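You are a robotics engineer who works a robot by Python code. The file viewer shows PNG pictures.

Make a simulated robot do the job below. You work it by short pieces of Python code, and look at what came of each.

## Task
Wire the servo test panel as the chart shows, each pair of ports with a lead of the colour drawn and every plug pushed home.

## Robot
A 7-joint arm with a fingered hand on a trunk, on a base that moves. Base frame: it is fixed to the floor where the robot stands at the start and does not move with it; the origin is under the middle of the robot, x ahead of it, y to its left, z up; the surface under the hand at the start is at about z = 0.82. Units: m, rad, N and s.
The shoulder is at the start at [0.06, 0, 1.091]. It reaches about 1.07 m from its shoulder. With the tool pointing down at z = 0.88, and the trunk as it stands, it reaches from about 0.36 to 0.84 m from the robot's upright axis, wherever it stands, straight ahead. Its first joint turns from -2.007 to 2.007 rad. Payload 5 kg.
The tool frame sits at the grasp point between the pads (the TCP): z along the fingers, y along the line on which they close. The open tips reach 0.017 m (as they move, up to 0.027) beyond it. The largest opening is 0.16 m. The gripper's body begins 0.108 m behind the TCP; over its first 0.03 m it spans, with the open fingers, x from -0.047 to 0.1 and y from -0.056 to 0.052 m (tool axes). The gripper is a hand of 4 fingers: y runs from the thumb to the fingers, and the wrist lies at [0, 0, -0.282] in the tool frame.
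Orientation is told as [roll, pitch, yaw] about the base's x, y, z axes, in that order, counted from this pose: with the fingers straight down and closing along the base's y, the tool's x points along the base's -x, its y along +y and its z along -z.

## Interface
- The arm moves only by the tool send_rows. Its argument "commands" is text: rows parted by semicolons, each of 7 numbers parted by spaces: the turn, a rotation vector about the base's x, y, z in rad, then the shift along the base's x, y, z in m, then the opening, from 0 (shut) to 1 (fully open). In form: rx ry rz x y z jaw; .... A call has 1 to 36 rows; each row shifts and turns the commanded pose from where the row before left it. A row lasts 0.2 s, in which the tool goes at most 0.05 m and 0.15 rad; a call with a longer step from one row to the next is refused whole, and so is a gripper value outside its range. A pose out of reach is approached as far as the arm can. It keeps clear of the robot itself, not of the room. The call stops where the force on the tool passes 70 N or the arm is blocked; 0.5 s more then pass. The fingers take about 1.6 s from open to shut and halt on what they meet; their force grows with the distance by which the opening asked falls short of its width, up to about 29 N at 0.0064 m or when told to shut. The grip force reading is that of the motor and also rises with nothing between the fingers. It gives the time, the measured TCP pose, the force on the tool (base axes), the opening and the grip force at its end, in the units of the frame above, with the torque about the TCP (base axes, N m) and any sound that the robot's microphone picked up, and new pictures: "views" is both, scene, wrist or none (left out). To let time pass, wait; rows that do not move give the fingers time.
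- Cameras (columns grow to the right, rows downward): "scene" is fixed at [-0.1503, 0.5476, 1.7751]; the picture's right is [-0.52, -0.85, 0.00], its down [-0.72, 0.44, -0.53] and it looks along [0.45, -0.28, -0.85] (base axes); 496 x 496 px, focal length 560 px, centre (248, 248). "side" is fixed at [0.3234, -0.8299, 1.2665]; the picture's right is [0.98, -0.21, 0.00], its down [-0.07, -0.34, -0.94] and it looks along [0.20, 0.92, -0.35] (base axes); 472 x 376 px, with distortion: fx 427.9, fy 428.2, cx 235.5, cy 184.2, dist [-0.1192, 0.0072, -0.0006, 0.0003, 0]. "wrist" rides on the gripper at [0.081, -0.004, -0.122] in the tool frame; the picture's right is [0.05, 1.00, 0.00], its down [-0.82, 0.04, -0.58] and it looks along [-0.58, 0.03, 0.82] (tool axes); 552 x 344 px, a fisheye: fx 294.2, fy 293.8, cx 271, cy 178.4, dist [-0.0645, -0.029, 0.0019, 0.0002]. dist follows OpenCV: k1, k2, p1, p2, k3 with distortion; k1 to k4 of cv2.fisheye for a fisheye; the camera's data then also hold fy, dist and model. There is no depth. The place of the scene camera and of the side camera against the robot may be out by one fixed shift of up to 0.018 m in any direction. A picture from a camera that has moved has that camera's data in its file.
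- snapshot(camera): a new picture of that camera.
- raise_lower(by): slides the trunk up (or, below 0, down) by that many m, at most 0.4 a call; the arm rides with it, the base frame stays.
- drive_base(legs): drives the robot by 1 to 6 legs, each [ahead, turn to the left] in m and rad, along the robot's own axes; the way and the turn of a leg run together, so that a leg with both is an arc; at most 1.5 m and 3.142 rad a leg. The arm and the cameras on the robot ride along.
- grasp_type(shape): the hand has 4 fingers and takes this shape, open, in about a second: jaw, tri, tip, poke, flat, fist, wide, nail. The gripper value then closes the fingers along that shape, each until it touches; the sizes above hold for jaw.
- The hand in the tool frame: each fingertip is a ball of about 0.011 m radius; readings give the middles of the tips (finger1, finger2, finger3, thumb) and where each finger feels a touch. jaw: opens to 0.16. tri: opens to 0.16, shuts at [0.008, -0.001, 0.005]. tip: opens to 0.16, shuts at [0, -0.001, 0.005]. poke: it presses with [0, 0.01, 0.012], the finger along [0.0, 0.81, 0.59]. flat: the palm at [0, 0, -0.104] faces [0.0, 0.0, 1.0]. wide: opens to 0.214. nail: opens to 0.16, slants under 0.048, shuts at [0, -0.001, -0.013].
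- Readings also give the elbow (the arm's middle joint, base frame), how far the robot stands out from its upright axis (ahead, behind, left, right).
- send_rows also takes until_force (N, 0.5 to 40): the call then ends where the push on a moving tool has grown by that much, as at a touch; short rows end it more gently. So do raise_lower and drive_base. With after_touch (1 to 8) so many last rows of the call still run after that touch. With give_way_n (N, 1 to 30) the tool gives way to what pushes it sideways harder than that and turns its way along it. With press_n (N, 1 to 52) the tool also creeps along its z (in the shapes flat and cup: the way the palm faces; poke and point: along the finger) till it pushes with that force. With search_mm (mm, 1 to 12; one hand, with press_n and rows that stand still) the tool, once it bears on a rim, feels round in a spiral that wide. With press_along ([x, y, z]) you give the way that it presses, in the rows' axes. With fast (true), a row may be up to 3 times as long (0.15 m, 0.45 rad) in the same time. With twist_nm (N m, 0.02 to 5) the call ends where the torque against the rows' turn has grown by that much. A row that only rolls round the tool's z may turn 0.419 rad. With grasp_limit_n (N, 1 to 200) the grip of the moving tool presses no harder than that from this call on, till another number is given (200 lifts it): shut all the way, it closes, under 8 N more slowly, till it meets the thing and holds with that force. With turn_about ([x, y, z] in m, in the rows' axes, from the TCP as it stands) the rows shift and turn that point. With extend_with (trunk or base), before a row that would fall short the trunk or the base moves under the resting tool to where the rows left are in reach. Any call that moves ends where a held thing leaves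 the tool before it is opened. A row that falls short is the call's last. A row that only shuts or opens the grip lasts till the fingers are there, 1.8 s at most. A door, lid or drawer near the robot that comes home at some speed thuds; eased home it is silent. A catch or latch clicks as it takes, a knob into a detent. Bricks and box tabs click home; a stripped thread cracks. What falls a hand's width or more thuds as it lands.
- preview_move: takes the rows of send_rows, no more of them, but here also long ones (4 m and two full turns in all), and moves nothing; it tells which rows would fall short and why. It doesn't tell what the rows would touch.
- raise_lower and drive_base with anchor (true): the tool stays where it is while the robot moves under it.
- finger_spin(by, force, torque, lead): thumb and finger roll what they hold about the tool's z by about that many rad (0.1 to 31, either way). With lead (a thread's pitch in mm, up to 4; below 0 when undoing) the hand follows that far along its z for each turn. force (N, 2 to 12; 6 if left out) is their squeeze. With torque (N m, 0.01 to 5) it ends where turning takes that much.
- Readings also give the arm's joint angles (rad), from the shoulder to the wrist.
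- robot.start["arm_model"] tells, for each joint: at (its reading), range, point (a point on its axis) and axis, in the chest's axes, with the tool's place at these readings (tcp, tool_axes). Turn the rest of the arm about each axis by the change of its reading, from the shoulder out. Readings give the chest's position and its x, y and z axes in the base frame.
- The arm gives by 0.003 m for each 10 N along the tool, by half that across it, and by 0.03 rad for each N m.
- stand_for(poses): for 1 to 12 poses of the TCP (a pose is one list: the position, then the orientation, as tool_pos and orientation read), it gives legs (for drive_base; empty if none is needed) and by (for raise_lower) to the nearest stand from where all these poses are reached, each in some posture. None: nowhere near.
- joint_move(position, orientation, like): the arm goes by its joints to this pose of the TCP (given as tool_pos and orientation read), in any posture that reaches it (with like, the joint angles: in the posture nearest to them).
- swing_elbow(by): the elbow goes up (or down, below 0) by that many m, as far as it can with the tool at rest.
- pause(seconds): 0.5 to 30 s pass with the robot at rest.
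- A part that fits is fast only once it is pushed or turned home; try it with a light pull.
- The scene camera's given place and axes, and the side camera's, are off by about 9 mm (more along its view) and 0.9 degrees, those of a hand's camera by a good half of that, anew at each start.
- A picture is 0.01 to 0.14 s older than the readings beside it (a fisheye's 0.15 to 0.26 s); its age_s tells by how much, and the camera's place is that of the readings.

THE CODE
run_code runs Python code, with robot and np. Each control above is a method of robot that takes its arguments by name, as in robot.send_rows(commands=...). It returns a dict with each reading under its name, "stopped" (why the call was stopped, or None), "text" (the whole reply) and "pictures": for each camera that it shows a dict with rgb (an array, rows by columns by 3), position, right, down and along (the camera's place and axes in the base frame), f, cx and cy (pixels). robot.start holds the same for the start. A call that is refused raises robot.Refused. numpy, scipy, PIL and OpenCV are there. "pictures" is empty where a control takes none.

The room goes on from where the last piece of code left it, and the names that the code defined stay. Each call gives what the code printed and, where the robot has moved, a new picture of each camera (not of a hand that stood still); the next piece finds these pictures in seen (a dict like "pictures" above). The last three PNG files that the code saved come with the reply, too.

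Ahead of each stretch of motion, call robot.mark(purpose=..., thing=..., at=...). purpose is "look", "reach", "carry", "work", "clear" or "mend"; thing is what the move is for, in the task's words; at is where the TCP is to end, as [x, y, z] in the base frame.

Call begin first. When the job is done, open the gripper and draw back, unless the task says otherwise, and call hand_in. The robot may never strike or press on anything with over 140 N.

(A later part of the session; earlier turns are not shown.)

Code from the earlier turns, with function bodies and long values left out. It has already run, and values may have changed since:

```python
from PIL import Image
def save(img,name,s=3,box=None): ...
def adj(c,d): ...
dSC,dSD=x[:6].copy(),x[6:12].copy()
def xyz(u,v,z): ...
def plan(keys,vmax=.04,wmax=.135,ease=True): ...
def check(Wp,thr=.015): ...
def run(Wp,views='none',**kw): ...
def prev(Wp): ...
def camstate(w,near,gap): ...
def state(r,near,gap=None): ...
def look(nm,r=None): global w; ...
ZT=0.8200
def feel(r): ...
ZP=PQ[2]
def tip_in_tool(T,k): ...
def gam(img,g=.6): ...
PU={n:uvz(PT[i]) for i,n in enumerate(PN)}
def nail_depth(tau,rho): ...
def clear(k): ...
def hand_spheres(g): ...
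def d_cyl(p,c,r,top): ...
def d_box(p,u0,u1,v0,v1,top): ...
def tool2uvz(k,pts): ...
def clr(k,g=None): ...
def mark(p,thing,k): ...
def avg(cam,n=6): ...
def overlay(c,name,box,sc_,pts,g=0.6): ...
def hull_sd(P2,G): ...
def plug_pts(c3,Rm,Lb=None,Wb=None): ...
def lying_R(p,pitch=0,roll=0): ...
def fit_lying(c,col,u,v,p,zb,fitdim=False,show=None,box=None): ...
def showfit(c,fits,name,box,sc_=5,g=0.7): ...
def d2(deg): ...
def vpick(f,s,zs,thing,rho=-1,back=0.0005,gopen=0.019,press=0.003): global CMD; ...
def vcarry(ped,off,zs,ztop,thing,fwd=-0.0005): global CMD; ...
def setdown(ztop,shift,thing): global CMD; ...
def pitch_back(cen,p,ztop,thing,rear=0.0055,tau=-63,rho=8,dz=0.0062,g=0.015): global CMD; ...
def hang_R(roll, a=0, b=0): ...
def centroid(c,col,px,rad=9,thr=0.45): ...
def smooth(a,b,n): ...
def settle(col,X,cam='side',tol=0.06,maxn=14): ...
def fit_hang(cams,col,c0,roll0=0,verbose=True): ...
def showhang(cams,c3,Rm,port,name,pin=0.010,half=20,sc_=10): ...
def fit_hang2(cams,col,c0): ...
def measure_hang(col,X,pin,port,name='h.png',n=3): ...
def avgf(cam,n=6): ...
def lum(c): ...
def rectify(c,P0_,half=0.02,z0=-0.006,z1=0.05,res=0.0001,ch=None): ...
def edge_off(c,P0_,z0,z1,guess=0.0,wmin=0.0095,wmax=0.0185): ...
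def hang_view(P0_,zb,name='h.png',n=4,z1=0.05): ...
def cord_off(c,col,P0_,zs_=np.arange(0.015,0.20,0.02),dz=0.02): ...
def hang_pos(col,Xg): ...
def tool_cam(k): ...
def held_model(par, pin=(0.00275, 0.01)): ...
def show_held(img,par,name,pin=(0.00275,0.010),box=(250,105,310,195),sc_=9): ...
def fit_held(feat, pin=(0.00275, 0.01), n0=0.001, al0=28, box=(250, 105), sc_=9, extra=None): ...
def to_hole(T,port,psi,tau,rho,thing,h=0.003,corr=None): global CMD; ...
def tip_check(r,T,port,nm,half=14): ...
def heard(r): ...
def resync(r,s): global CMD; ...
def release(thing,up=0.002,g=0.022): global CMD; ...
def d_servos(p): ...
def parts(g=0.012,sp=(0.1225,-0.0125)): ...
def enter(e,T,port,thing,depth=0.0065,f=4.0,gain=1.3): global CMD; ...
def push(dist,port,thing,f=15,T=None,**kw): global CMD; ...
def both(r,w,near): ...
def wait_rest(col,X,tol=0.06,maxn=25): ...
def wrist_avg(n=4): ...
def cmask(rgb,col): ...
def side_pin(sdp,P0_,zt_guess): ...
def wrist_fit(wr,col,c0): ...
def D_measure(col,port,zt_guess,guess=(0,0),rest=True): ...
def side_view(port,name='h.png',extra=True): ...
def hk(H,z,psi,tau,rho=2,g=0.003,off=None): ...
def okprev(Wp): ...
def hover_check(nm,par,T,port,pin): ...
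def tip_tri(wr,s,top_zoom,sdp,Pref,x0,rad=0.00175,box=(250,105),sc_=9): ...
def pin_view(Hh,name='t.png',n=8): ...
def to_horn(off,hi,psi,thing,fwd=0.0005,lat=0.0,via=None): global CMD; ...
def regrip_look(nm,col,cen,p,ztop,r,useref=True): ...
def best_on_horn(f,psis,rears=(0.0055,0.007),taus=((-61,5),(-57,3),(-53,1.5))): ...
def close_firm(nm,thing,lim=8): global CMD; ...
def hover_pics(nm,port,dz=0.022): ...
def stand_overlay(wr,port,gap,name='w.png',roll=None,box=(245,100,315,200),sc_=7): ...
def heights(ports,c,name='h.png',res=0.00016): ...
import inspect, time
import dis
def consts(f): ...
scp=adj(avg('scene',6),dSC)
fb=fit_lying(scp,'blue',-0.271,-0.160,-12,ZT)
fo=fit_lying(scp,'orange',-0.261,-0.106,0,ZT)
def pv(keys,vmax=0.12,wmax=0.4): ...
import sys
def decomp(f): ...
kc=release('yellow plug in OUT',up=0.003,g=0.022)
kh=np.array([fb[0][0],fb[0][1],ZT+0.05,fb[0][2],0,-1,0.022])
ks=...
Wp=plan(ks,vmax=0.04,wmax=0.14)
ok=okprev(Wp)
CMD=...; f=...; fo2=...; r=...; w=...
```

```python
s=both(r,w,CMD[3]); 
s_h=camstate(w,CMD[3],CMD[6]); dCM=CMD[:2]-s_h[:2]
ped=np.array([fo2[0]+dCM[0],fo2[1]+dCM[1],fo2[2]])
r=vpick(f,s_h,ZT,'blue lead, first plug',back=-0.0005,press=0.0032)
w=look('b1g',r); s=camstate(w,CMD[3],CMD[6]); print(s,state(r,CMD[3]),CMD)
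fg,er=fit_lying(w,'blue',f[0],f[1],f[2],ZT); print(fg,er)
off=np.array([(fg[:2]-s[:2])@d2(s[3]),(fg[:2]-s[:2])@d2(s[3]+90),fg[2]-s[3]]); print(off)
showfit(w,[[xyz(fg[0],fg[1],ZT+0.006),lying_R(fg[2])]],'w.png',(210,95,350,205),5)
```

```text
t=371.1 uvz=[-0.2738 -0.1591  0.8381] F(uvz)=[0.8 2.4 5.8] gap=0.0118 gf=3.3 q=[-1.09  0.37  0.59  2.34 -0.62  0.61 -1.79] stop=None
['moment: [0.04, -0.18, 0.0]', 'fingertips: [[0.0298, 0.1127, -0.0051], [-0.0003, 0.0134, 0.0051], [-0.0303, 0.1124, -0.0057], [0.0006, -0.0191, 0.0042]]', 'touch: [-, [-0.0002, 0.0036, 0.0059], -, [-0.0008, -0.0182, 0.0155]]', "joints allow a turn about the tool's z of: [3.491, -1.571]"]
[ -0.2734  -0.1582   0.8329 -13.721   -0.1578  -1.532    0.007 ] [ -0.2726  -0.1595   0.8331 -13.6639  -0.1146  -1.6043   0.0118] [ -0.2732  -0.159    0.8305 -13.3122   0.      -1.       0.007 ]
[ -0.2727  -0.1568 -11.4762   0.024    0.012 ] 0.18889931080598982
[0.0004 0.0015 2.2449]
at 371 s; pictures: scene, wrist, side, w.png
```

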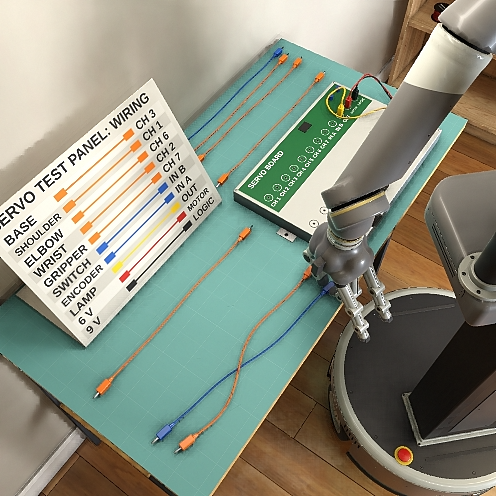

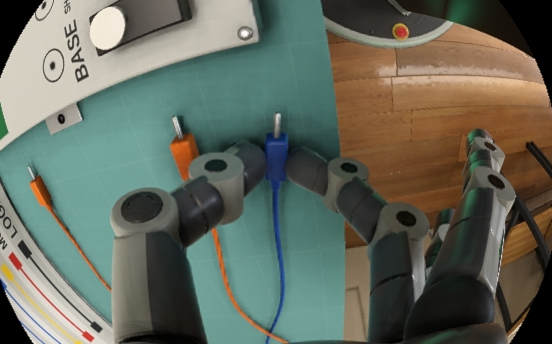

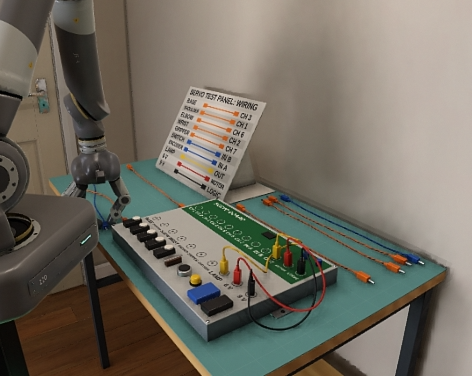

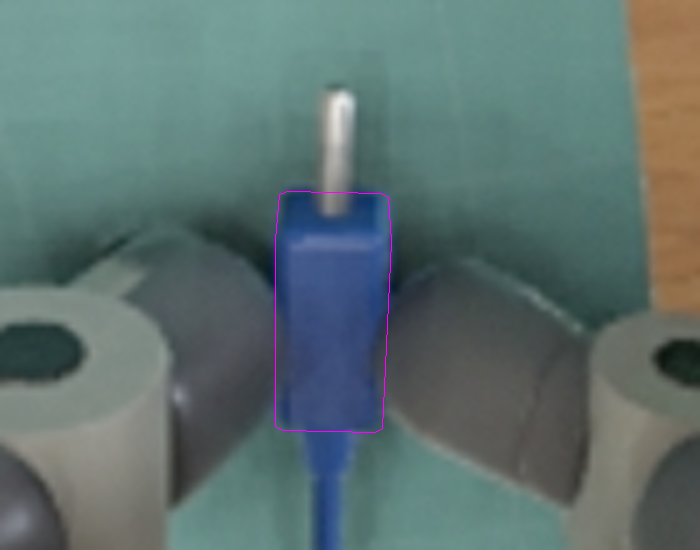

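```python
off2=off.copy(); off2[1]=0.001
r=vcarry(ped,off2,ZT,ZT+0.012,'blue lead, first plug')
w=look('b1c',r); s=camstate(w,CMD[3],CMD[6]); print(s,state(r,CMD[3]),CMD)
fc,er=fit_lying(w,'blue',s[0],s[1],s[3],s[2]-0.0135); print(fc,er)
fp,er=fit_lying(w,'orange',fo2[0],fo2[1],fo2[2],ZT); print(fp,er)
showfit(w,[[xyz(fc[0],fc[1],s[2]-0.0135+0.006),lying_R(fc[2])],[xyz(fo2[0],fo2[1],ZT+0.006),lying_R(fo2[2])]],'w.png',(210,85,350,205),6)
```

```text
8
t=373.0 uvz=[-0.2651 -0.1063  0.8554] F(uvz)=[ 0.3 -0.1 -0.7] gap=0.0107 gf=4.0 q=[-0.96  0.39  0.62  2.24 -0.61  0.7  -2.14] stop=None
['moment: [-0.01, 0.01, 0.0]', 'fingertips: [[0.0294, 0.105, -0.0013], [0.0003, 0.0145, 0.0062], [-0.0296, 0.1048, -0.0013], [-0.0006, -0.0183, 0.0041]]', 'touch: [-, [-0.0006, 0.0054, 0.0055], -, [0.0003, -0.0063, 0.0059]]', "joints allow a turn about the tool's z of: [4.538, -1.222]"]
[-0.2643 -0.1056  0.8504 -4.2481 -0.0473 -1.0937  0.007 ] [-0.2639 -0.1065  0.8504 -4.155  -0.0573 -1.0313  0.0107] [-0.2642 -0.1051  0.8497 -3.6261  0.     -1.      0.007 ]
[-0.2643 -0.1049 -2.0117  0.024   0.012 ] 0.18738134317334232
[-0.2519 -0.1123 73.1062  0.024   0.012 ] 0.3463388813276801
at 373 s; pictures: scene, wrist, side, w.png
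```

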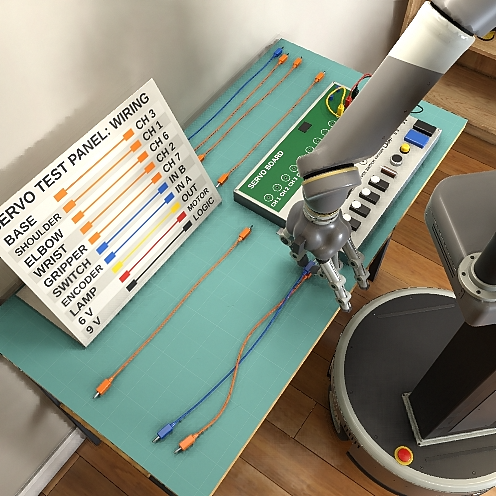

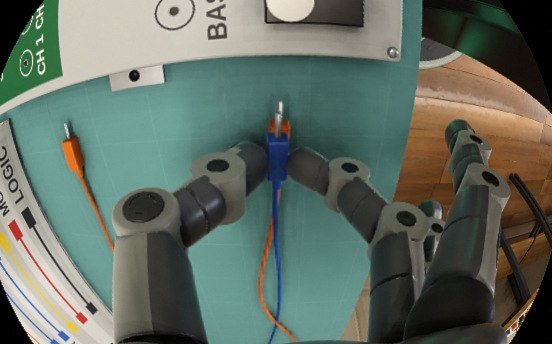

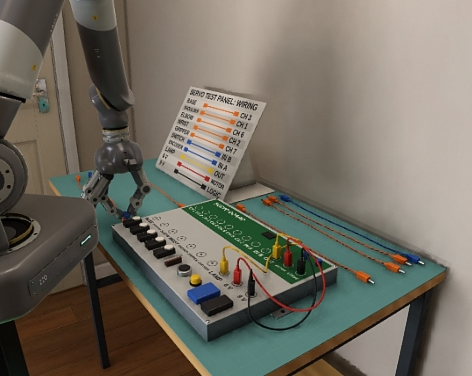

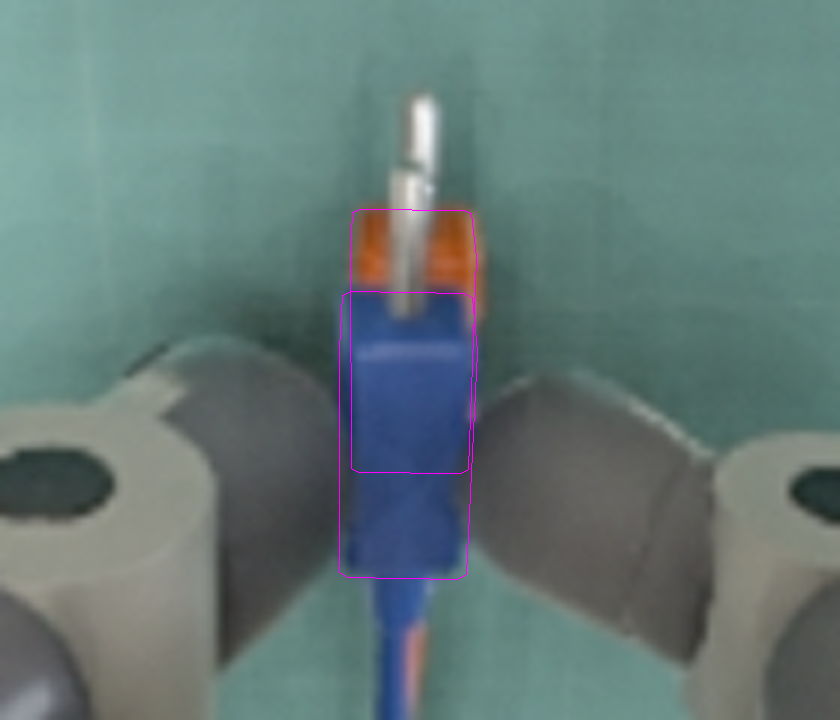

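```python
shift=np.array([0.0006,-0.0012])
cen=fc[:2]+(CMD[:2]-s[:2])+shift
kt=np.array([cen[0]-0.007,cen[1],ZT+0.018,fc[2],-62,8,0.016])
print(pv([CMD.copy(),kt],vmax=0.03,wmax=0.13))
r=setdown(ZT+0.012,shift,'blue lead, first plug')
r=pitch_back(cen,fc[2],ZT+0.012,'blue lead, first plug',rear=0.005,tau=-62,rho=8,dz=0.006,g=0.016)
out=regrip_look('b1r','blue',cen,fc[2],ZT+0.012,r,useref=False)
```

```text
every row is in reach
(10, 'every row is in reach\nfingertips at the last pose, as now bent (base frame): [[0.152, 0.107, 0.88], [0.23, 0.145, 0.838], [0.135, 0.13, 0.827], [0.259, 0.158, 0.835]]')
t=374.1 uvz=[-0.2645 -0.107   0.8492] F(uvz)=[-0.1  0.3  3. ] gap=0.0109 gf=4.0 q=[-0.96  0.4   0.61  2.25 -0.62  0.69 -2.13] stop=None
['moment: [-0.01, 0.01, 0.0]', 'fingertips: [[0.0294, 0.105, -0.0013], [0.0003, 0.0145, 0.0062], [-0.0296, 0.1048, -0.0013], [-0.0006, -0.0183, 0.0041]]', 'touch: [-, [0.0002, 0.0053, 0.0056], -, [-0.0003, -0.0071, 0.0058]]', "joints allow a turn about the tool's z of: [4.363, -1.222]"]
t=377.2 uvz=[-0.2743 -0.1041  0.8392] F(uvz)=[-0.4 -0.   0.7] gap=0.0155 gf=0.1 q=[-1.66  1.05  0.2   1.44 -1.29  2.17 -2.66] stop=None
['moment: [0.02, 0.01, -0.01]', 'fingertips: [[0.0298, 0.1253, -0.0151], [0.0005, 0.0189, 0.0074], [-0.0298, 0.1244, -0.0152], [0.0003, -0.0203, 0.0041]]', "joints allow a turn about the tool's z of: [1.745, -0.349]"]
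plug [-0.2609 -0.1054 -2.6611] rms 0.15 from rear 3.1 left -0.4 above axis 0.4 relyaw -0.6
at 377 s; pictures: scene, wrist, side, w.png
```

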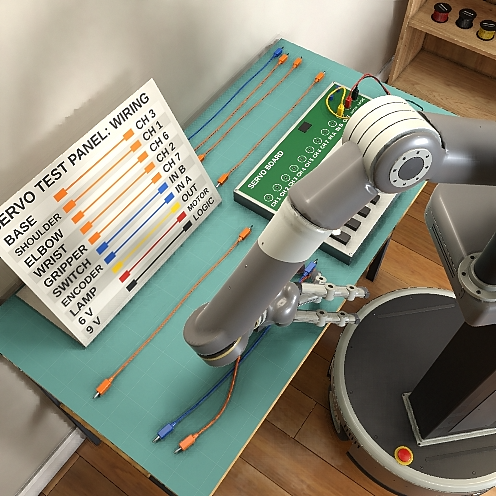

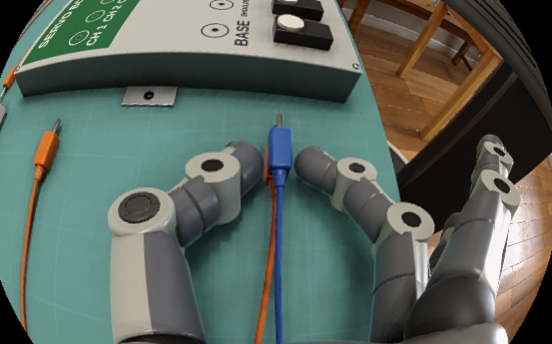

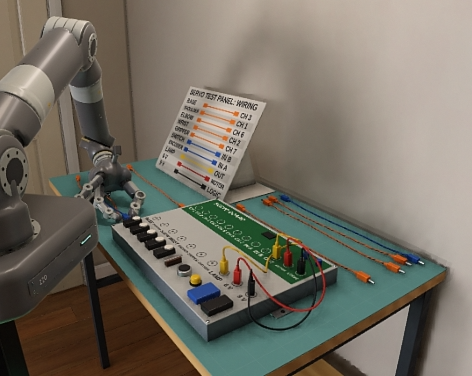

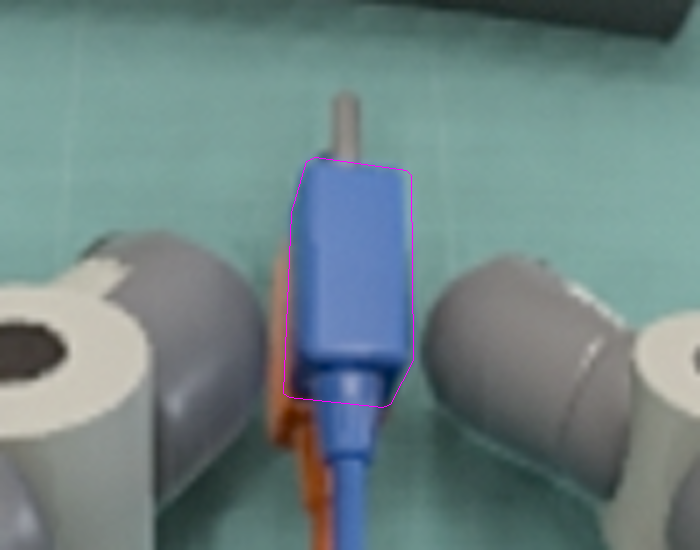

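```python
k=CMD.copy(); k[:2]+=0.0024*d2(CMD[3])-0.0003*d2(CMD[3]+90)
mark('reach','blue lead, first plug',k)
r=run([CMD,k,k],views='wrist'); CMD=k.copy()
out=regrip_look('b1r','blue',out[0][:2],out[0][2],ZT+0.012,r,useref=False)
if 0.004<=out[2]<=0.0065 and abs(out[3])<0.0015:
    r,w=close_firm('b1f','blue lead, first plug')
```

```text
t=377.6 uvz=[-0.2737 -0.1055  0.8379] F(uvz)=[ 0.3  0.5 -0.9] gap=0.0155 gf=0.0 q=[-1.66  1.04  0.2   1.45 -1.29  2.17 -2.65] stop=None
plug [-0.2591 -0.1066 -2.4406] rms 0.15 from rear 3.8 left -0.2 above axis -0.2 relyaw -0.4
at 378 s; pictures: scene, wrist, side, w.png
```

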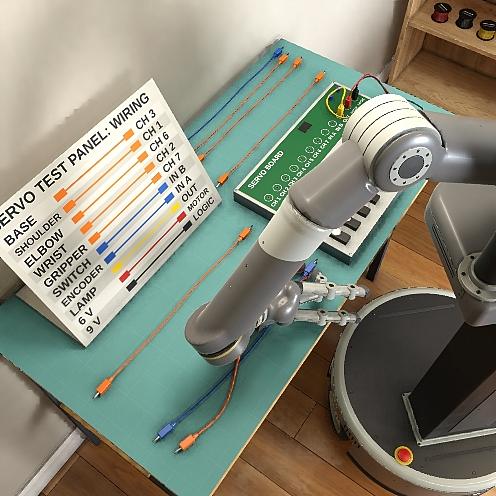

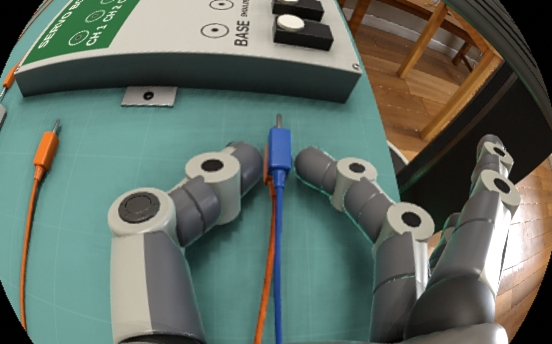

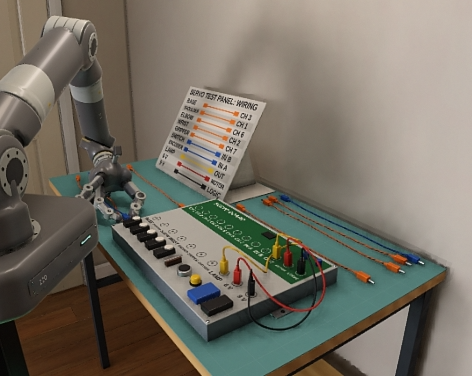

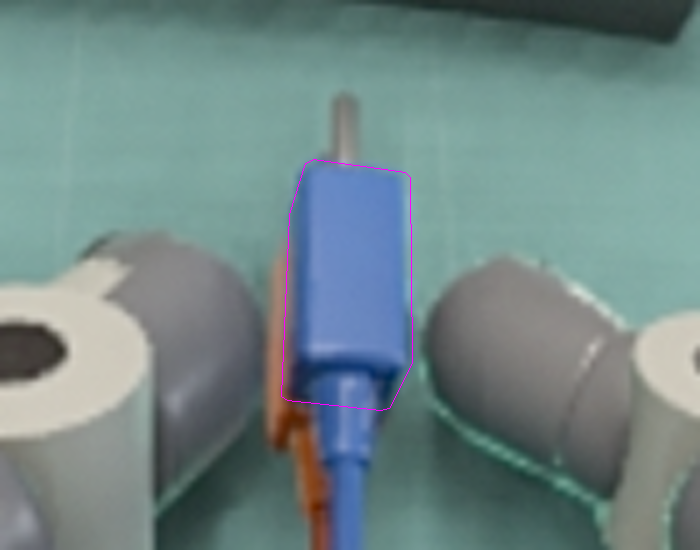

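```python
k=CMD.copy(); k[:2]+=0.0016*d2(CMD[3]); k[2]+=0.0008
mark('reach','blue lead, first plug',k)
r=run([CMD,k,k],views='wrist'); CMD=k.copy()
out=regrip_look('b1r','blue',out[0][:2],out[0][2],ZT+0.012,r,useref=False)
if 0.004<=out[2]<=0.0068 and abs(out[3])<0.0015:
    r,w=close_firm('b1f','blue lead, first plug')
```

```text
t=378.2 uvz=[-0.2712 -0.1054  0.8397] F(uvz)=[-0.4 -0.   0.2] gap=0.0155 gf=0.1 q=[-1.65  1.04  0.21  1.46 -1.29  2.16 -2.64] stop=None
plug [-0.2611 -0.1062 -2.9469] rms 0.16 from rear 7.3 left -0.0 above axis 0.3 relyaw -0.9
at 378 s; pictures: scene, wrist, side, w.png
```

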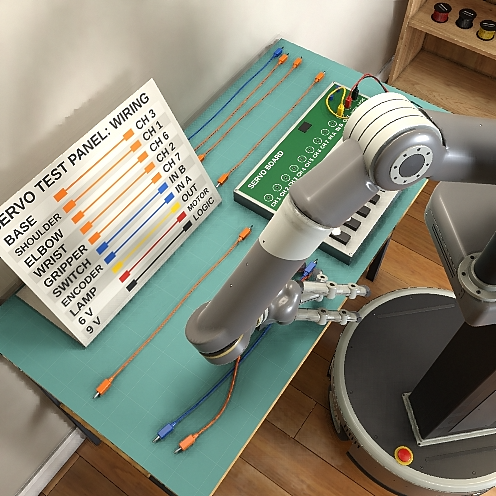

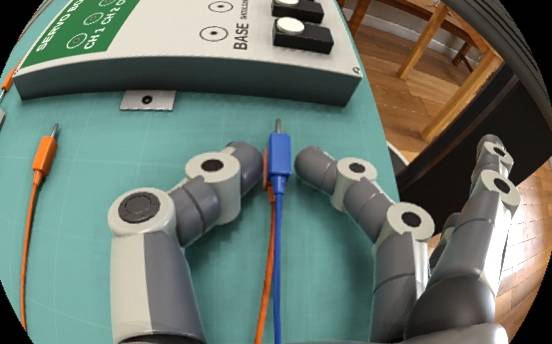

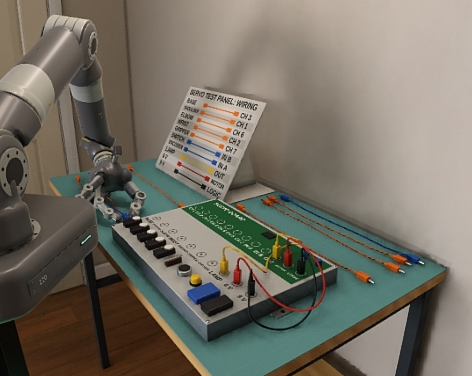

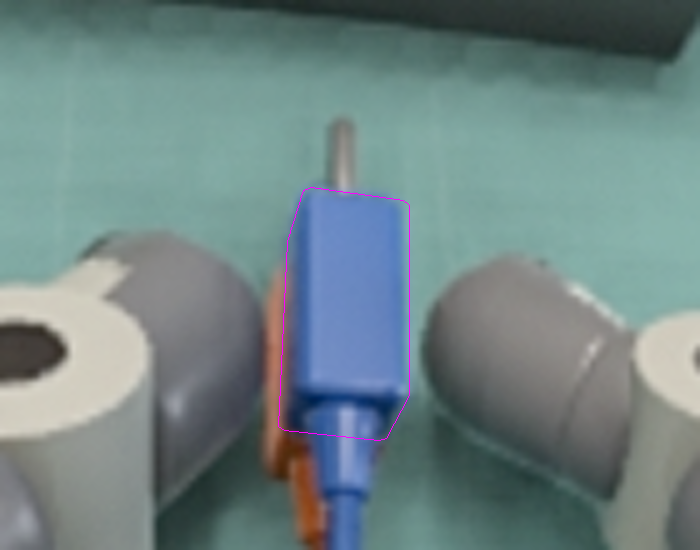

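```python
r,w=close_firm('b1f','blue lead, first plug')
scp=adj(avg('scene',4),dSC)
fB,er=fit_lying(scp,'blue',-0.668,-0.075,175,ZT); print(fB,er)
fO,er=fit_lying(scp,'orange',-0.663,-0.113,175,ZT); print(fO,er)
decomp(hk); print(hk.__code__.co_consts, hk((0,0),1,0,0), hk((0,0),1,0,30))
```

```text
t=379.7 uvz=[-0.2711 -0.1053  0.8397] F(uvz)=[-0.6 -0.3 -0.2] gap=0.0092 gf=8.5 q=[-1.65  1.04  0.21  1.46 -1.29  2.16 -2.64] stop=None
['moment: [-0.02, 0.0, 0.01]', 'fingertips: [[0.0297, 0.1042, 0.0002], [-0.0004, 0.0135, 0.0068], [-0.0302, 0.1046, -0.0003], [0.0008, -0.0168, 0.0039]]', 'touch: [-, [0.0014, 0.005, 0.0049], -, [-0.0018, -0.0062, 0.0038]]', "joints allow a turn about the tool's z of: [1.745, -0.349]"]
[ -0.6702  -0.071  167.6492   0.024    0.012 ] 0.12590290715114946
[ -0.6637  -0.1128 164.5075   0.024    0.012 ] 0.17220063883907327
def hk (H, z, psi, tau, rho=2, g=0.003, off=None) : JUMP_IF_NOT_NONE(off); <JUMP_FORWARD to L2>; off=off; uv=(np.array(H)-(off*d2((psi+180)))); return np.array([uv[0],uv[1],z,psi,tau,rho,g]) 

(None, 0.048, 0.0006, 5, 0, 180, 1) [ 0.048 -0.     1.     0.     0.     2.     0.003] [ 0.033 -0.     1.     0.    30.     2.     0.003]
at 380 s; pictures: scene, wrist, side, w2.png
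```

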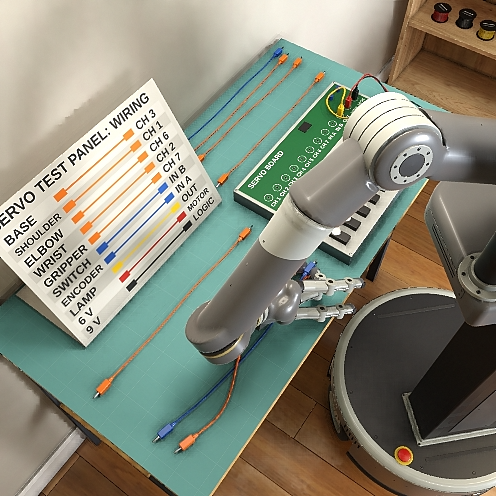

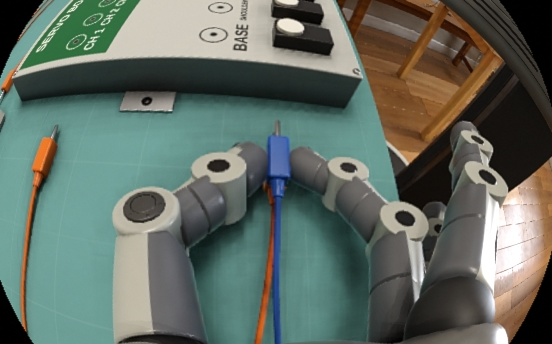

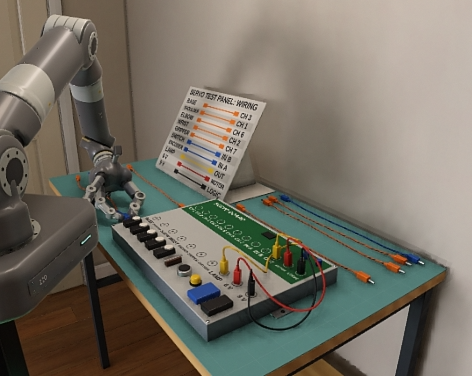

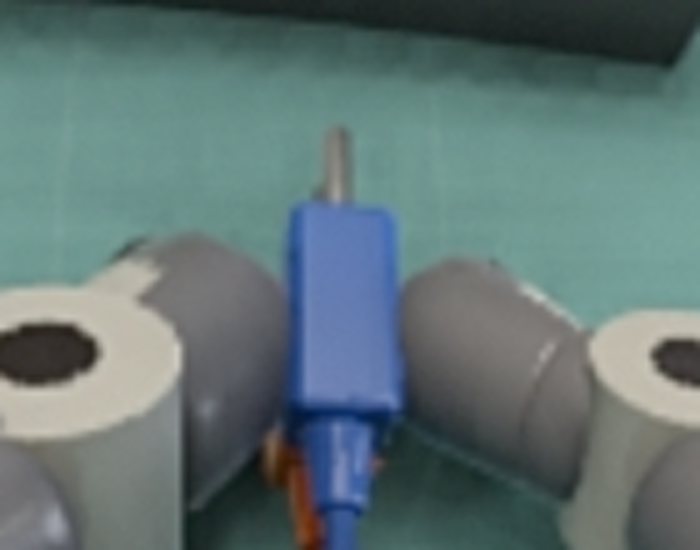

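```python
g=CMD[6]
k1=CMD.copy(); k1[2]+=0.018; k1[0]-=0.003
ks=[CMD.copy(),k1,np.array([-0.290,-0.104,ZT+0.09,-4,-54,6,g]),np.array([-0.365,-0.10,ZT+0.215,-10,-32,4,g]),np.array([-0.485,-0.09,ZT+0.315,-18,-3,2,g]),np.array([-0.585,-0.085,ZT+0.36,-25,15,2,g]),np.array([-0.60,-0.085,ZT+0.42,-30,22,2,g])]
Wp=plan(ks,vmax=0.028,wmax=0.11)
check(Wp); ok=okprev(Wp); print(ok)
if ok:
    mark('carry','blue lead',ks[-1])
    r=run(Wp,views='wrist',grasp_limit_n=8); CMD=ks[-1].copy(); feel(r)
    w=look('b1l',r); save(gam(w['rgb'],0.8),'w2.png',5,(210,95,350,205))
```

```text
rows 22 tight: {'fing/table': (9, 0), 'thumb/table': (5, 0), 'thd/table': (11, 0), 'sp3/table': (2, 0), 'sp3d/table': (5, 0)}
every row is in reach
True
t=384.7 uvz=[-0.5983 -0.0835  1.2451] F(uvz)=[-0.1 -0.9 -0.9] gap=0.0096 gf=8.0 q=[-1.59  0.45  0.43  1.05 -0.65  1.54 -1.89] stop=None
['moment: [-0.02, 0.01, 0.03]', 'fingertips: [[0.0293, 0.0948, 0.0045], [0.0003, 0.0143, 0.0053], [-0.0302, 0.0951, 0.0044], [-0.0001, -0.0172, 0.0031]]', 'touch: [-, [-0.0002, 0.0047, 0.0054], -, [-0.0015, -0.0075, 0.004]]', "joints allow a turn about the tool's z of: [1.92, -1.222]"]
at 385 s; pictures: scene, wrist, side, w2.png
```

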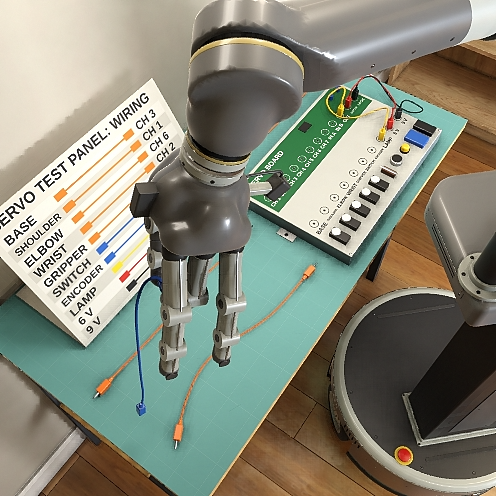

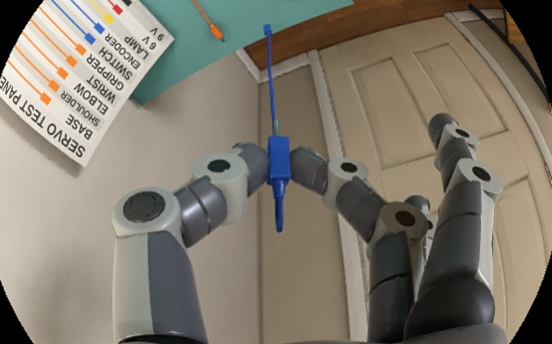

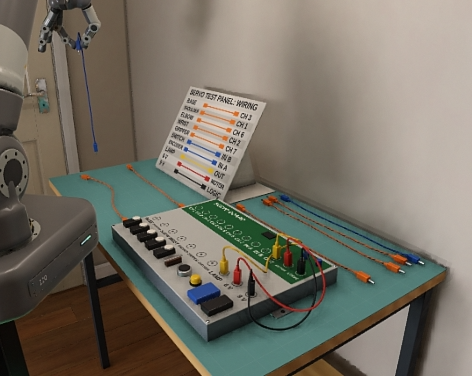

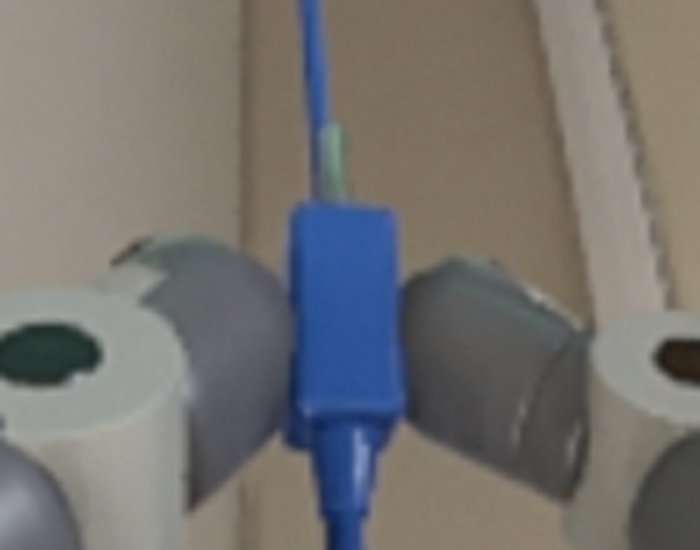

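```python
decomp(hang_pos)
Xg=xyz(-0.63,-0.07,1.24-0.35)
try:
    X=hang_pos('blue',Xg); print(X)
except Exception as e: print(e)
print(state(r,CMD[3]))
z0=1.229
ks=[CMD.copy(),hk((-0.48,-0.04),1.26,-55,15,g=g),hk((-0.27,-0.035),1.27,-115,5,g=g),hk((-0.12,-0.055),1.27,-160,4,g=g),hk((-0.056,-0.08),1.25,-175,4,g=g)]
Wp=plan(ks,vmax=0.028,wmax=0.12)
check(Wp); ok=okprev(Wp); print(ok)
```

```text
def hang_pos (col, Xg) : sdp=adj(avgf('side',1),dSD); scp=adj(avgf('scene',1),dSC); ca=centroid(sdp,col,proj(sdp,Xg)[0],12); ca=centroid(sdp,col,ca,8); cb=centroid(scp,col,proj(scp,Xg)[0],10); cb=centroid(scp,col,cb,7); return uvz(tri([[sdp,ca],[scp,cb]])) 

[-0.6402 -0.0624  0.9078]
[ -0.5991  -0.0834   1.24   -30.5003  21.9586   2.0194   0.0096]
rows 25 tight: {}
every row is in reach
True
at 388 s; pictures: scene, wrist, side
```

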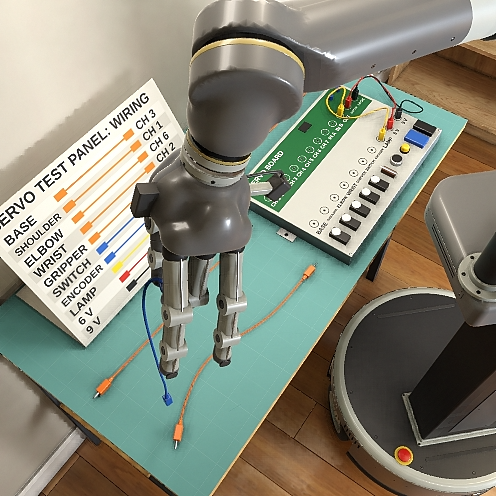

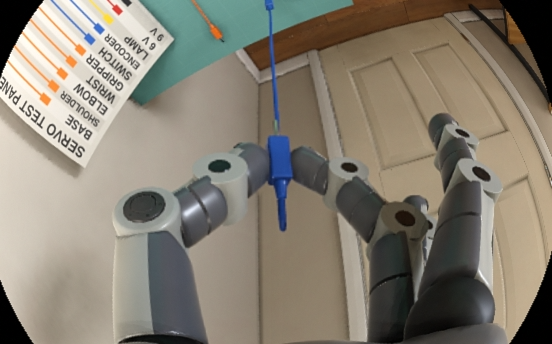

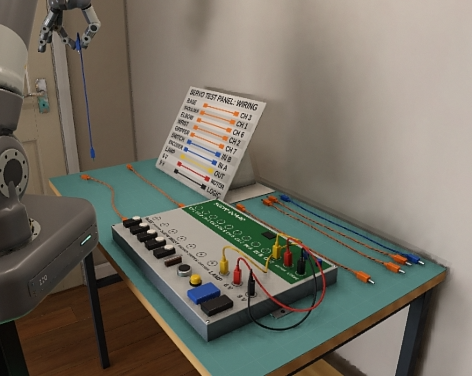

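```python
mark('carry','blue lead',ks[-1])
r=run(Wp,views='wrist'); CMD=ks[-1].copy(); feel(r)
Xg=xyz(-0.056,-0.08,1.25-0.342)
t0=time.time()
for i in range(14):
    try:
        X=hang_pos('blue',Xg); print(np.round(X,4), round(time.time()-t0,2))
    except Exception as e: print(e)
```

```text
t=393.6 uvz=[-0.1007 -0.0846  1.2569] F(uvz)=[-0.5  0.1 -0.3] gap=0.0093 gf=8.1 q=[-1.18 -0.23 -0.01  1.75 -0.72  1.96 -0.35] stop=None
['moment: [0.04, 0.0, -0.05]', 'fingertips: [[0.0293, 0.0948, 0.0045], [0.0003, 0.0143, 0.0053], [-0.0306, 0.0942, 0.0032], [0.0, -0.0161, 0.0034]]', 'touch: [-, [-0.0002, 0.006, 0.0048], -, [-0.0004, -0.0061, 0.0044]]', "joints allow a turn about the tool's z of: [3.491, -2.793]"]
[-0.0808 -0.0864  0.9291] 1.45
[-0.0833 -0.0827  0.9193] 2.75
[-0.0532 -0.0653  0.8873] 3.94
[-0.0524 -0.0648  0.8879] 5.3
[-0.0509 -0.065   0.8856] 6.59
[-0.051  -0.0662  0.8834] 7.81
[-0.0436 -0.0639  0.8891] 9.11
[-0.0457 -0.0646  0.8874] 10.78
[-0.0539 -0.0687  0.8852] 13.0
[-0.0537 -0.0684  0.8852] 14.42
[-0.053  -0.0688  0.8852] 15.93
[-0.0404 -0.0701  0.8953] 17.3
[-0.0143 -0.0791  0.912 ] 18.92
[-0.0148 -0.0795  0.9123] 20.51
at 394 s; pictures: scene, wrist, side
```

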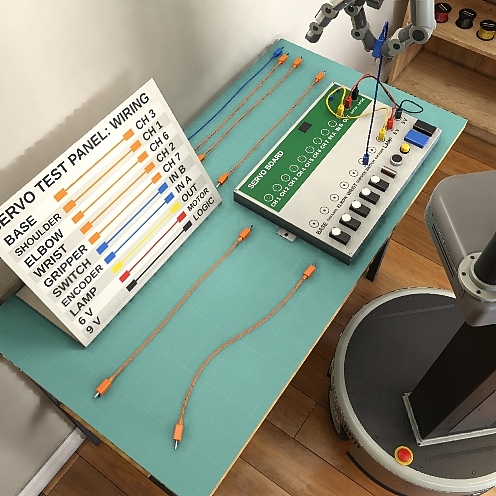

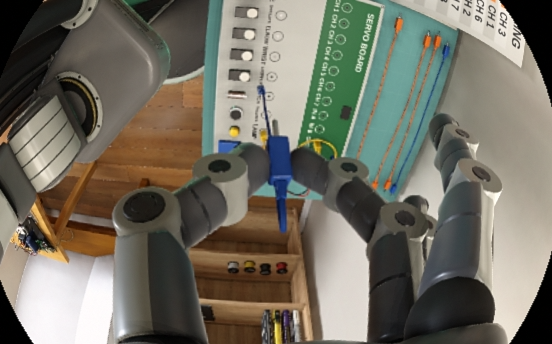

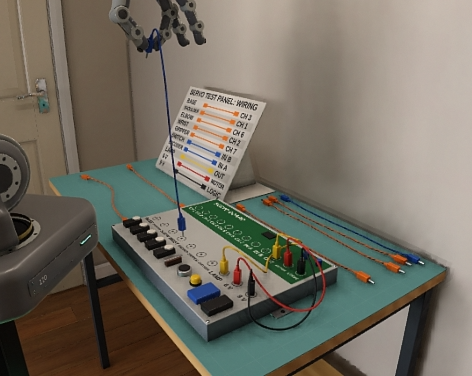

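```python
robot.pause(seconds=6)
for i in range(3):
    X=hang_pos('blue',xyz(-0.056,-0.08,0.905)); print(np.round(X,4)); 
    time.sleep(0.3)
```

```text
[-0.0596 -0.0774  0.9099]
[-0.0596 -0.0774  0.9099]
[-0.0595 -0.0774  0.9098]
at 403 s; pictures: scene, wrist, side
```

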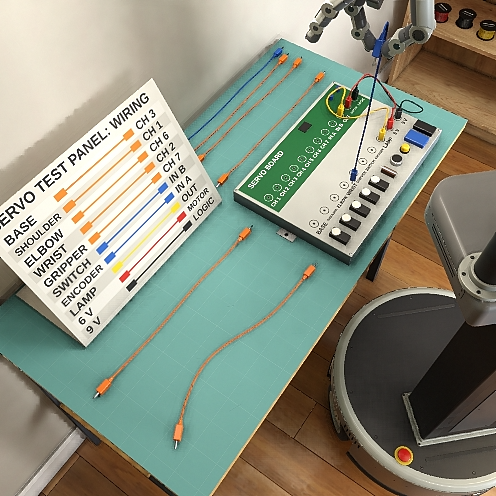

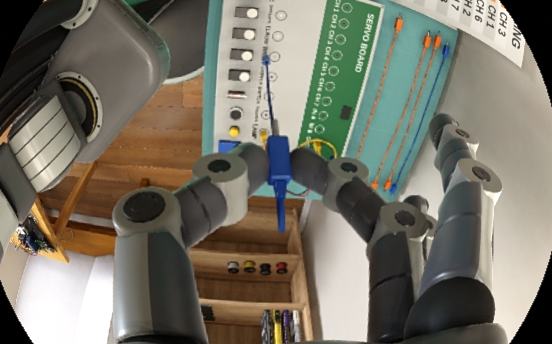

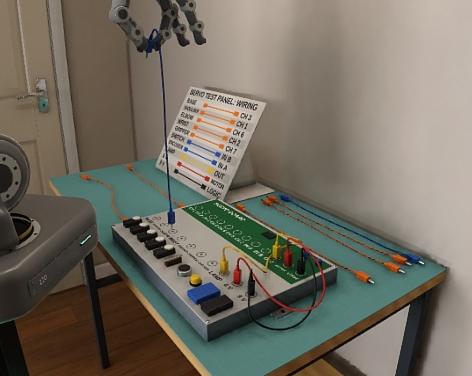

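```python
def layB(H0,z0,port,psi=-175,tau=32,rho=3,hz=0.056,pts=None,taus=(4,6,12,20,27)):
    g=CMD[6]; H0=np.array(H0)
    rel=pts or [(0,0,0),(0.002,0.045,-0.021),(0.014,0.115,-0.065),(0.054,0.18,-0.13),(0.134,0.195,-0.21)]
    ks=[CMD.copy()]+[hk(H0+np.array(p_[:2]),z0+p_[2],psi,t_,g=g) for p_,t_ in zip(rel,taus)]
    pu=PU[port]
    kh=np.array([pu[0],pu[1],ZP+hz,psi,tau,rho,g])
    km=kh.copy(); km[2]+=0.04; km[:2]+=0.35*(ks[-1][:2]-kh[:2])
    return ks+[km,kh]
ks=layB((-0.054,-0.08),1.225,'INB')
print(np.round(ks,3))
Wp=plan(ks,vmax=0.022,wmax=0.1)
check(Wp); ok=okprev(Wp); print(ok)
if ok:
    mark('carry','blue lead to IN B',ks[-1])
    r=run(list(Wp)+[ks[-1]],views='wrist'); CMD=ks[-1].copy(); feel(r)
    out=hover_pics('b1h','INB')
```

```text
[[  -0.104   -0.084    1.25  -175.       4.       2.       0.005]
 [  -0.102   -0.084    1.225 -175.       4.       2.       0.005]
 [  -0.099   -0.039    1.204 -175.       6.       2.       0.005]
 [  -0.084    0.031    1.16  -175.      12.       2.       0.005]
 [  -0.039    0.097    1.095 -175.      20.       2.       0.005]
 [   0.045    0.112    1.015 -175.      27.       2.       0.005]
 [   0.074    0.074    0.952 -175.      32.       3.       0.005]
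 [   0.089    0.054    0.912 -175.      32.       3.       0.005]]
rows 25 tight: {}
every row is in reach
True
t=408.8 uvz=[0.0888 0.0526 0.9173] F(uvz)=[-0.1  0.7  0.6] gap=0.0094 gf=8.2 q=[-1.09  0.37 -0.18  2.11 -0.97  0.92  0.38] stop=None
['moment: [0.0, 0.0, 0.01]', 'fingertips: [[0.0293, 0.0948, 0.0045], [0.0003, 0.0143, 0.0053], [-0.0306, 0.0942, 0.0032], [0.0006, -0.0167, 0.0027]]', 'touch: [-, [0.0003, 0.0057, 0.0041], -, [0.0003, -0.0062, 0.0039]]', "joints allow a turn about the tool's z of: [3.316, -3.491]"]
rings ['INA', 'INB', 'SWITCH', 'ENCODER', 'LAMP', '6V'] d [-0.3  1.6  2.  -1.  -0.5  1.2] rms 0.06
[   0.09      0.054     0.9143 -175.5039   31.8385    3.0254    0.005 ] [   0.0903    0.0532    0.9124 -175.5967   32.0174    2.9158    0.0094]
side axis [0.63 0.77] centre col 740 12.5 px/mm; z=0 at row 735
at 409 s; pictures: scene, wrist, side, w.png
```

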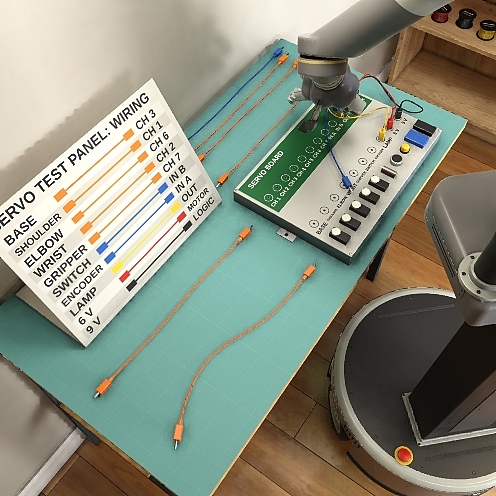

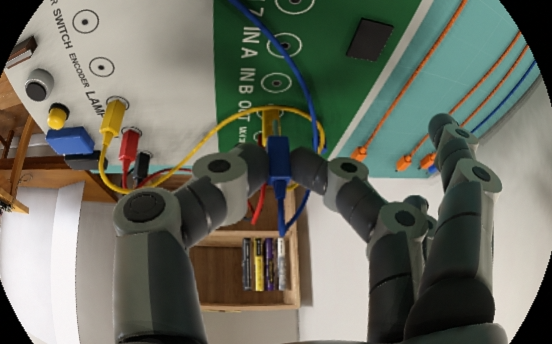

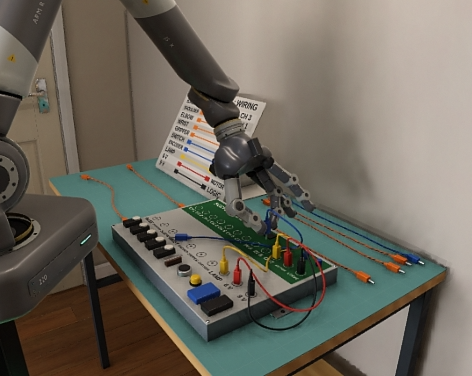

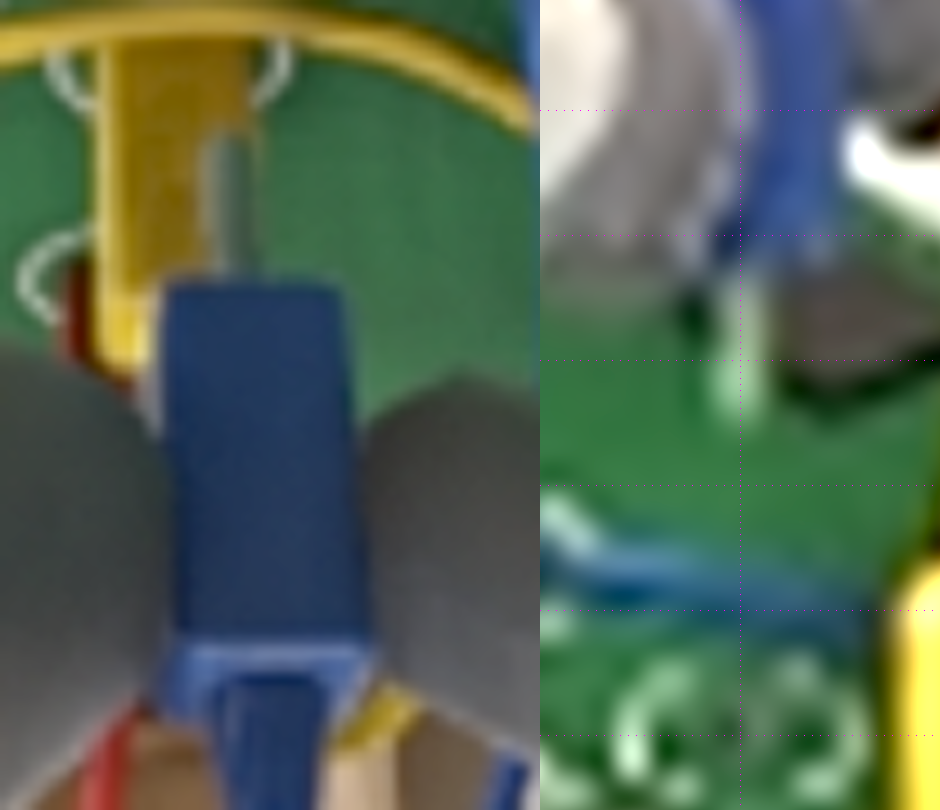

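```python
print(len(out),[type(o).__name__ for o in out])
for f_ in [tip_tri,held_model,fit_held,tip_check,pin_view]: decomp(f_)
import types
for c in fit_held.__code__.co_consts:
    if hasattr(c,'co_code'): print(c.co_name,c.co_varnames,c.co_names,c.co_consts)
```

```text
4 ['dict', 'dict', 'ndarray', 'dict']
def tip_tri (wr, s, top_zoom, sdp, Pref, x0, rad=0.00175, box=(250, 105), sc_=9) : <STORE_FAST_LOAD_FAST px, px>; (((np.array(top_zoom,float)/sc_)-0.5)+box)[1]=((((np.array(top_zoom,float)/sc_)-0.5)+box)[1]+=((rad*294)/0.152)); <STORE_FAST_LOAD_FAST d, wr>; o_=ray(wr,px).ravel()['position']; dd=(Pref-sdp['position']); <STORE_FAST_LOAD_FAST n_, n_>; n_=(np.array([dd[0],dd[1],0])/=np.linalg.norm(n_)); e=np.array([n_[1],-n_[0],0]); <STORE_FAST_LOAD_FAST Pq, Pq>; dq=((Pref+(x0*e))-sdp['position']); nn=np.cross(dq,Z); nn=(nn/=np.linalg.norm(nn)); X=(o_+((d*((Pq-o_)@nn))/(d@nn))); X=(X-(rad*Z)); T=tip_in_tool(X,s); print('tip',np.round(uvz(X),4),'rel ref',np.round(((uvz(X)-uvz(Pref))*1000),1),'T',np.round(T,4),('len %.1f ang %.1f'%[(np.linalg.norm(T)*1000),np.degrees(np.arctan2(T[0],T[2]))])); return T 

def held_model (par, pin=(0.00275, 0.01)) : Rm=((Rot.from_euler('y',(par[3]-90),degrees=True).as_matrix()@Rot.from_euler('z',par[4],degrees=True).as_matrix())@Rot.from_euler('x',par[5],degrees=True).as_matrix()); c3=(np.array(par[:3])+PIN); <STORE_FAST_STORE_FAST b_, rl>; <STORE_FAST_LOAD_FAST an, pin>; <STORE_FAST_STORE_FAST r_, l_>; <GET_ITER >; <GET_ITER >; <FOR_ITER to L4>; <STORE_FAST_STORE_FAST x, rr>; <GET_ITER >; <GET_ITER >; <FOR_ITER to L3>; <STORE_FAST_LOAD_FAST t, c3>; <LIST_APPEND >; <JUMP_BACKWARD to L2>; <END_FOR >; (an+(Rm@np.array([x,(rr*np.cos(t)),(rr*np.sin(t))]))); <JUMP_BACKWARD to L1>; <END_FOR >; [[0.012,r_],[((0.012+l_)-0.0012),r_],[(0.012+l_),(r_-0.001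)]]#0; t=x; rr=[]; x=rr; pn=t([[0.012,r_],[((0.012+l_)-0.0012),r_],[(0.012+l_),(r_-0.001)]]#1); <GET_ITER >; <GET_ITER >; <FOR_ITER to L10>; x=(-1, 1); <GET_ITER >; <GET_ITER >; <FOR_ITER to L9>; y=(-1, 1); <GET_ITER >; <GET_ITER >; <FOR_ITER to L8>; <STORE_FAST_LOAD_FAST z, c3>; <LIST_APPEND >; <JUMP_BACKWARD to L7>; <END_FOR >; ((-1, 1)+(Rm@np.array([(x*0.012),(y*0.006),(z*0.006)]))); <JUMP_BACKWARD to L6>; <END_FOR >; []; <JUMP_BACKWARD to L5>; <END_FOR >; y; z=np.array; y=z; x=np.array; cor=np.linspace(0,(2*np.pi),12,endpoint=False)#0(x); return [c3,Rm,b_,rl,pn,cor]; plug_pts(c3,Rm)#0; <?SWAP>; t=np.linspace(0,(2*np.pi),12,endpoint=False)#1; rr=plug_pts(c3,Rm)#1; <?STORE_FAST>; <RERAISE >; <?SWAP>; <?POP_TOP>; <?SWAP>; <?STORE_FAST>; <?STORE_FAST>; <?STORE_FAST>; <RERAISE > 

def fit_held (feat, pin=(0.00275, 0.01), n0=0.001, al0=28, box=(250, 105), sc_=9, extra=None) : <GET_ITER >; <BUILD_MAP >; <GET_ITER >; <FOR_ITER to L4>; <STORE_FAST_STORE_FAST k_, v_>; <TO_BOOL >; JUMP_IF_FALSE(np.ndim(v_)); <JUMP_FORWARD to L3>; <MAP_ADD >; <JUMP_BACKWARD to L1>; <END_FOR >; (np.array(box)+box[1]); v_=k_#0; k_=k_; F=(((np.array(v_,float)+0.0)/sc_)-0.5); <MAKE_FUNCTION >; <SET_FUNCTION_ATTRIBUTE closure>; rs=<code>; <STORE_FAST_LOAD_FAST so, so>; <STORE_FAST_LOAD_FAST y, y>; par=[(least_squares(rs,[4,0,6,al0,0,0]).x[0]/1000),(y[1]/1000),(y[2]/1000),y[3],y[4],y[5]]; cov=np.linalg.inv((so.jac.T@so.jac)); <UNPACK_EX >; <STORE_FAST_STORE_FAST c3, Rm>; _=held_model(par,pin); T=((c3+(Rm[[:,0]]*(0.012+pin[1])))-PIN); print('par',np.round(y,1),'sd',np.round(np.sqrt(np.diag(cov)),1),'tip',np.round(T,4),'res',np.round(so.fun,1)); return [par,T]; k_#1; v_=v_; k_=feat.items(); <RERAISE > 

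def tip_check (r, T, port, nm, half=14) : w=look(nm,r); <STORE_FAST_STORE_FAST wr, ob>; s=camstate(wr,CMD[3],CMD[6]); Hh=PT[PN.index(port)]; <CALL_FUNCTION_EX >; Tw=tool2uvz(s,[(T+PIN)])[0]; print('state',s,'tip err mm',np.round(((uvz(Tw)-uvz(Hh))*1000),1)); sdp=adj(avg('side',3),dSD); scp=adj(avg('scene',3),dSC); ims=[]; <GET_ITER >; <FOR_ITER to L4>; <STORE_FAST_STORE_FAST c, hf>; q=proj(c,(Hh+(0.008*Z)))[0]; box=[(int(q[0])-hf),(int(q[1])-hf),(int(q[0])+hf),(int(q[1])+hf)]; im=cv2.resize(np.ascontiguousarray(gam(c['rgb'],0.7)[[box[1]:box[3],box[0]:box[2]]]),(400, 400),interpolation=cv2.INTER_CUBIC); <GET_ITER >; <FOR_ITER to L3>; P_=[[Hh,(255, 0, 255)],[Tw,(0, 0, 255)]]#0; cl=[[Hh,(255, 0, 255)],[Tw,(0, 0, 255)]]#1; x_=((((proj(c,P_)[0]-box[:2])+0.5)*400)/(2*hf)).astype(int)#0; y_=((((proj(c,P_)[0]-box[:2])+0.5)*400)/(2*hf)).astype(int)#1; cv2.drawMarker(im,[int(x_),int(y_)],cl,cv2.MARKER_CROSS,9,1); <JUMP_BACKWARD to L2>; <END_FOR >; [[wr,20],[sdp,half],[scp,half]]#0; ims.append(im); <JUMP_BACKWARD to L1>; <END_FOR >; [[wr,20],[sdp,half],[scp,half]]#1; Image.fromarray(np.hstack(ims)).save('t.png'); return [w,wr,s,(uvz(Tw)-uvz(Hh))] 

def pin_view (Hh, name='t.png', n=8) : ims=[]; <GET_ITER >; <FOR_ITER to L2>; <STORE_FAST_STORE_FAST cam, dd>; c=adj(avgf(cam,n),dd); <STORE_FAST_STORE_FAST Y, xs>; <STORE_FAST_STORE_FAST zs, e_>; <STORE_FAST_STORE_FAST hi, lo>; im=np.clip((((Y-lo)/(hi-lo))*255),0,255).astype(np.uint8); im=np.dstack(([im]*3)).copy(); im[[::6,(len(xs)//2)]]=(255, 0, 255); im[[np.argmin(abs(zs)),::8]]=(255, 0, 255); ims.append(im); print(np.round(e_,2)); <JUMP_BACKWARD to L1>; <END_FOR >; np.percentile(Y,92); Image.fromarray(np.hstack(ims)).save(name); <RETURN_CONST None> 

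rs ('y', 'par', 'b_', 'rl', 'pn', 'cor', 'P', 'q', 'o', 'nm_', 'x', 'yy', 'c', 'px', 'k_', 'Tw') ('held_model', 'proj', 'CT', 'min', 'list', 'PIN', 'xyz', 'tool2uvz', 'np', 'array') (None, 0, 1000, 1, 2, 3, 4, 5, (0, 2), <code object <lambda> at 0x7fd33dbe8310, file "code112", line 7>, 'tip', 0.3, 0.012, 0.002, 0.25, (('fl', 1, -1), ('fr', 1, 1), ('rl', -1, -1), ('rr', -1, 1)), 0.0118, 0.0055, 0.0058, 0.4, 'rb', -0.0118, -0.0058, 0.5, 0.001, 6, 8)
at 409 s; pictures: none, as the robot has not moved
```

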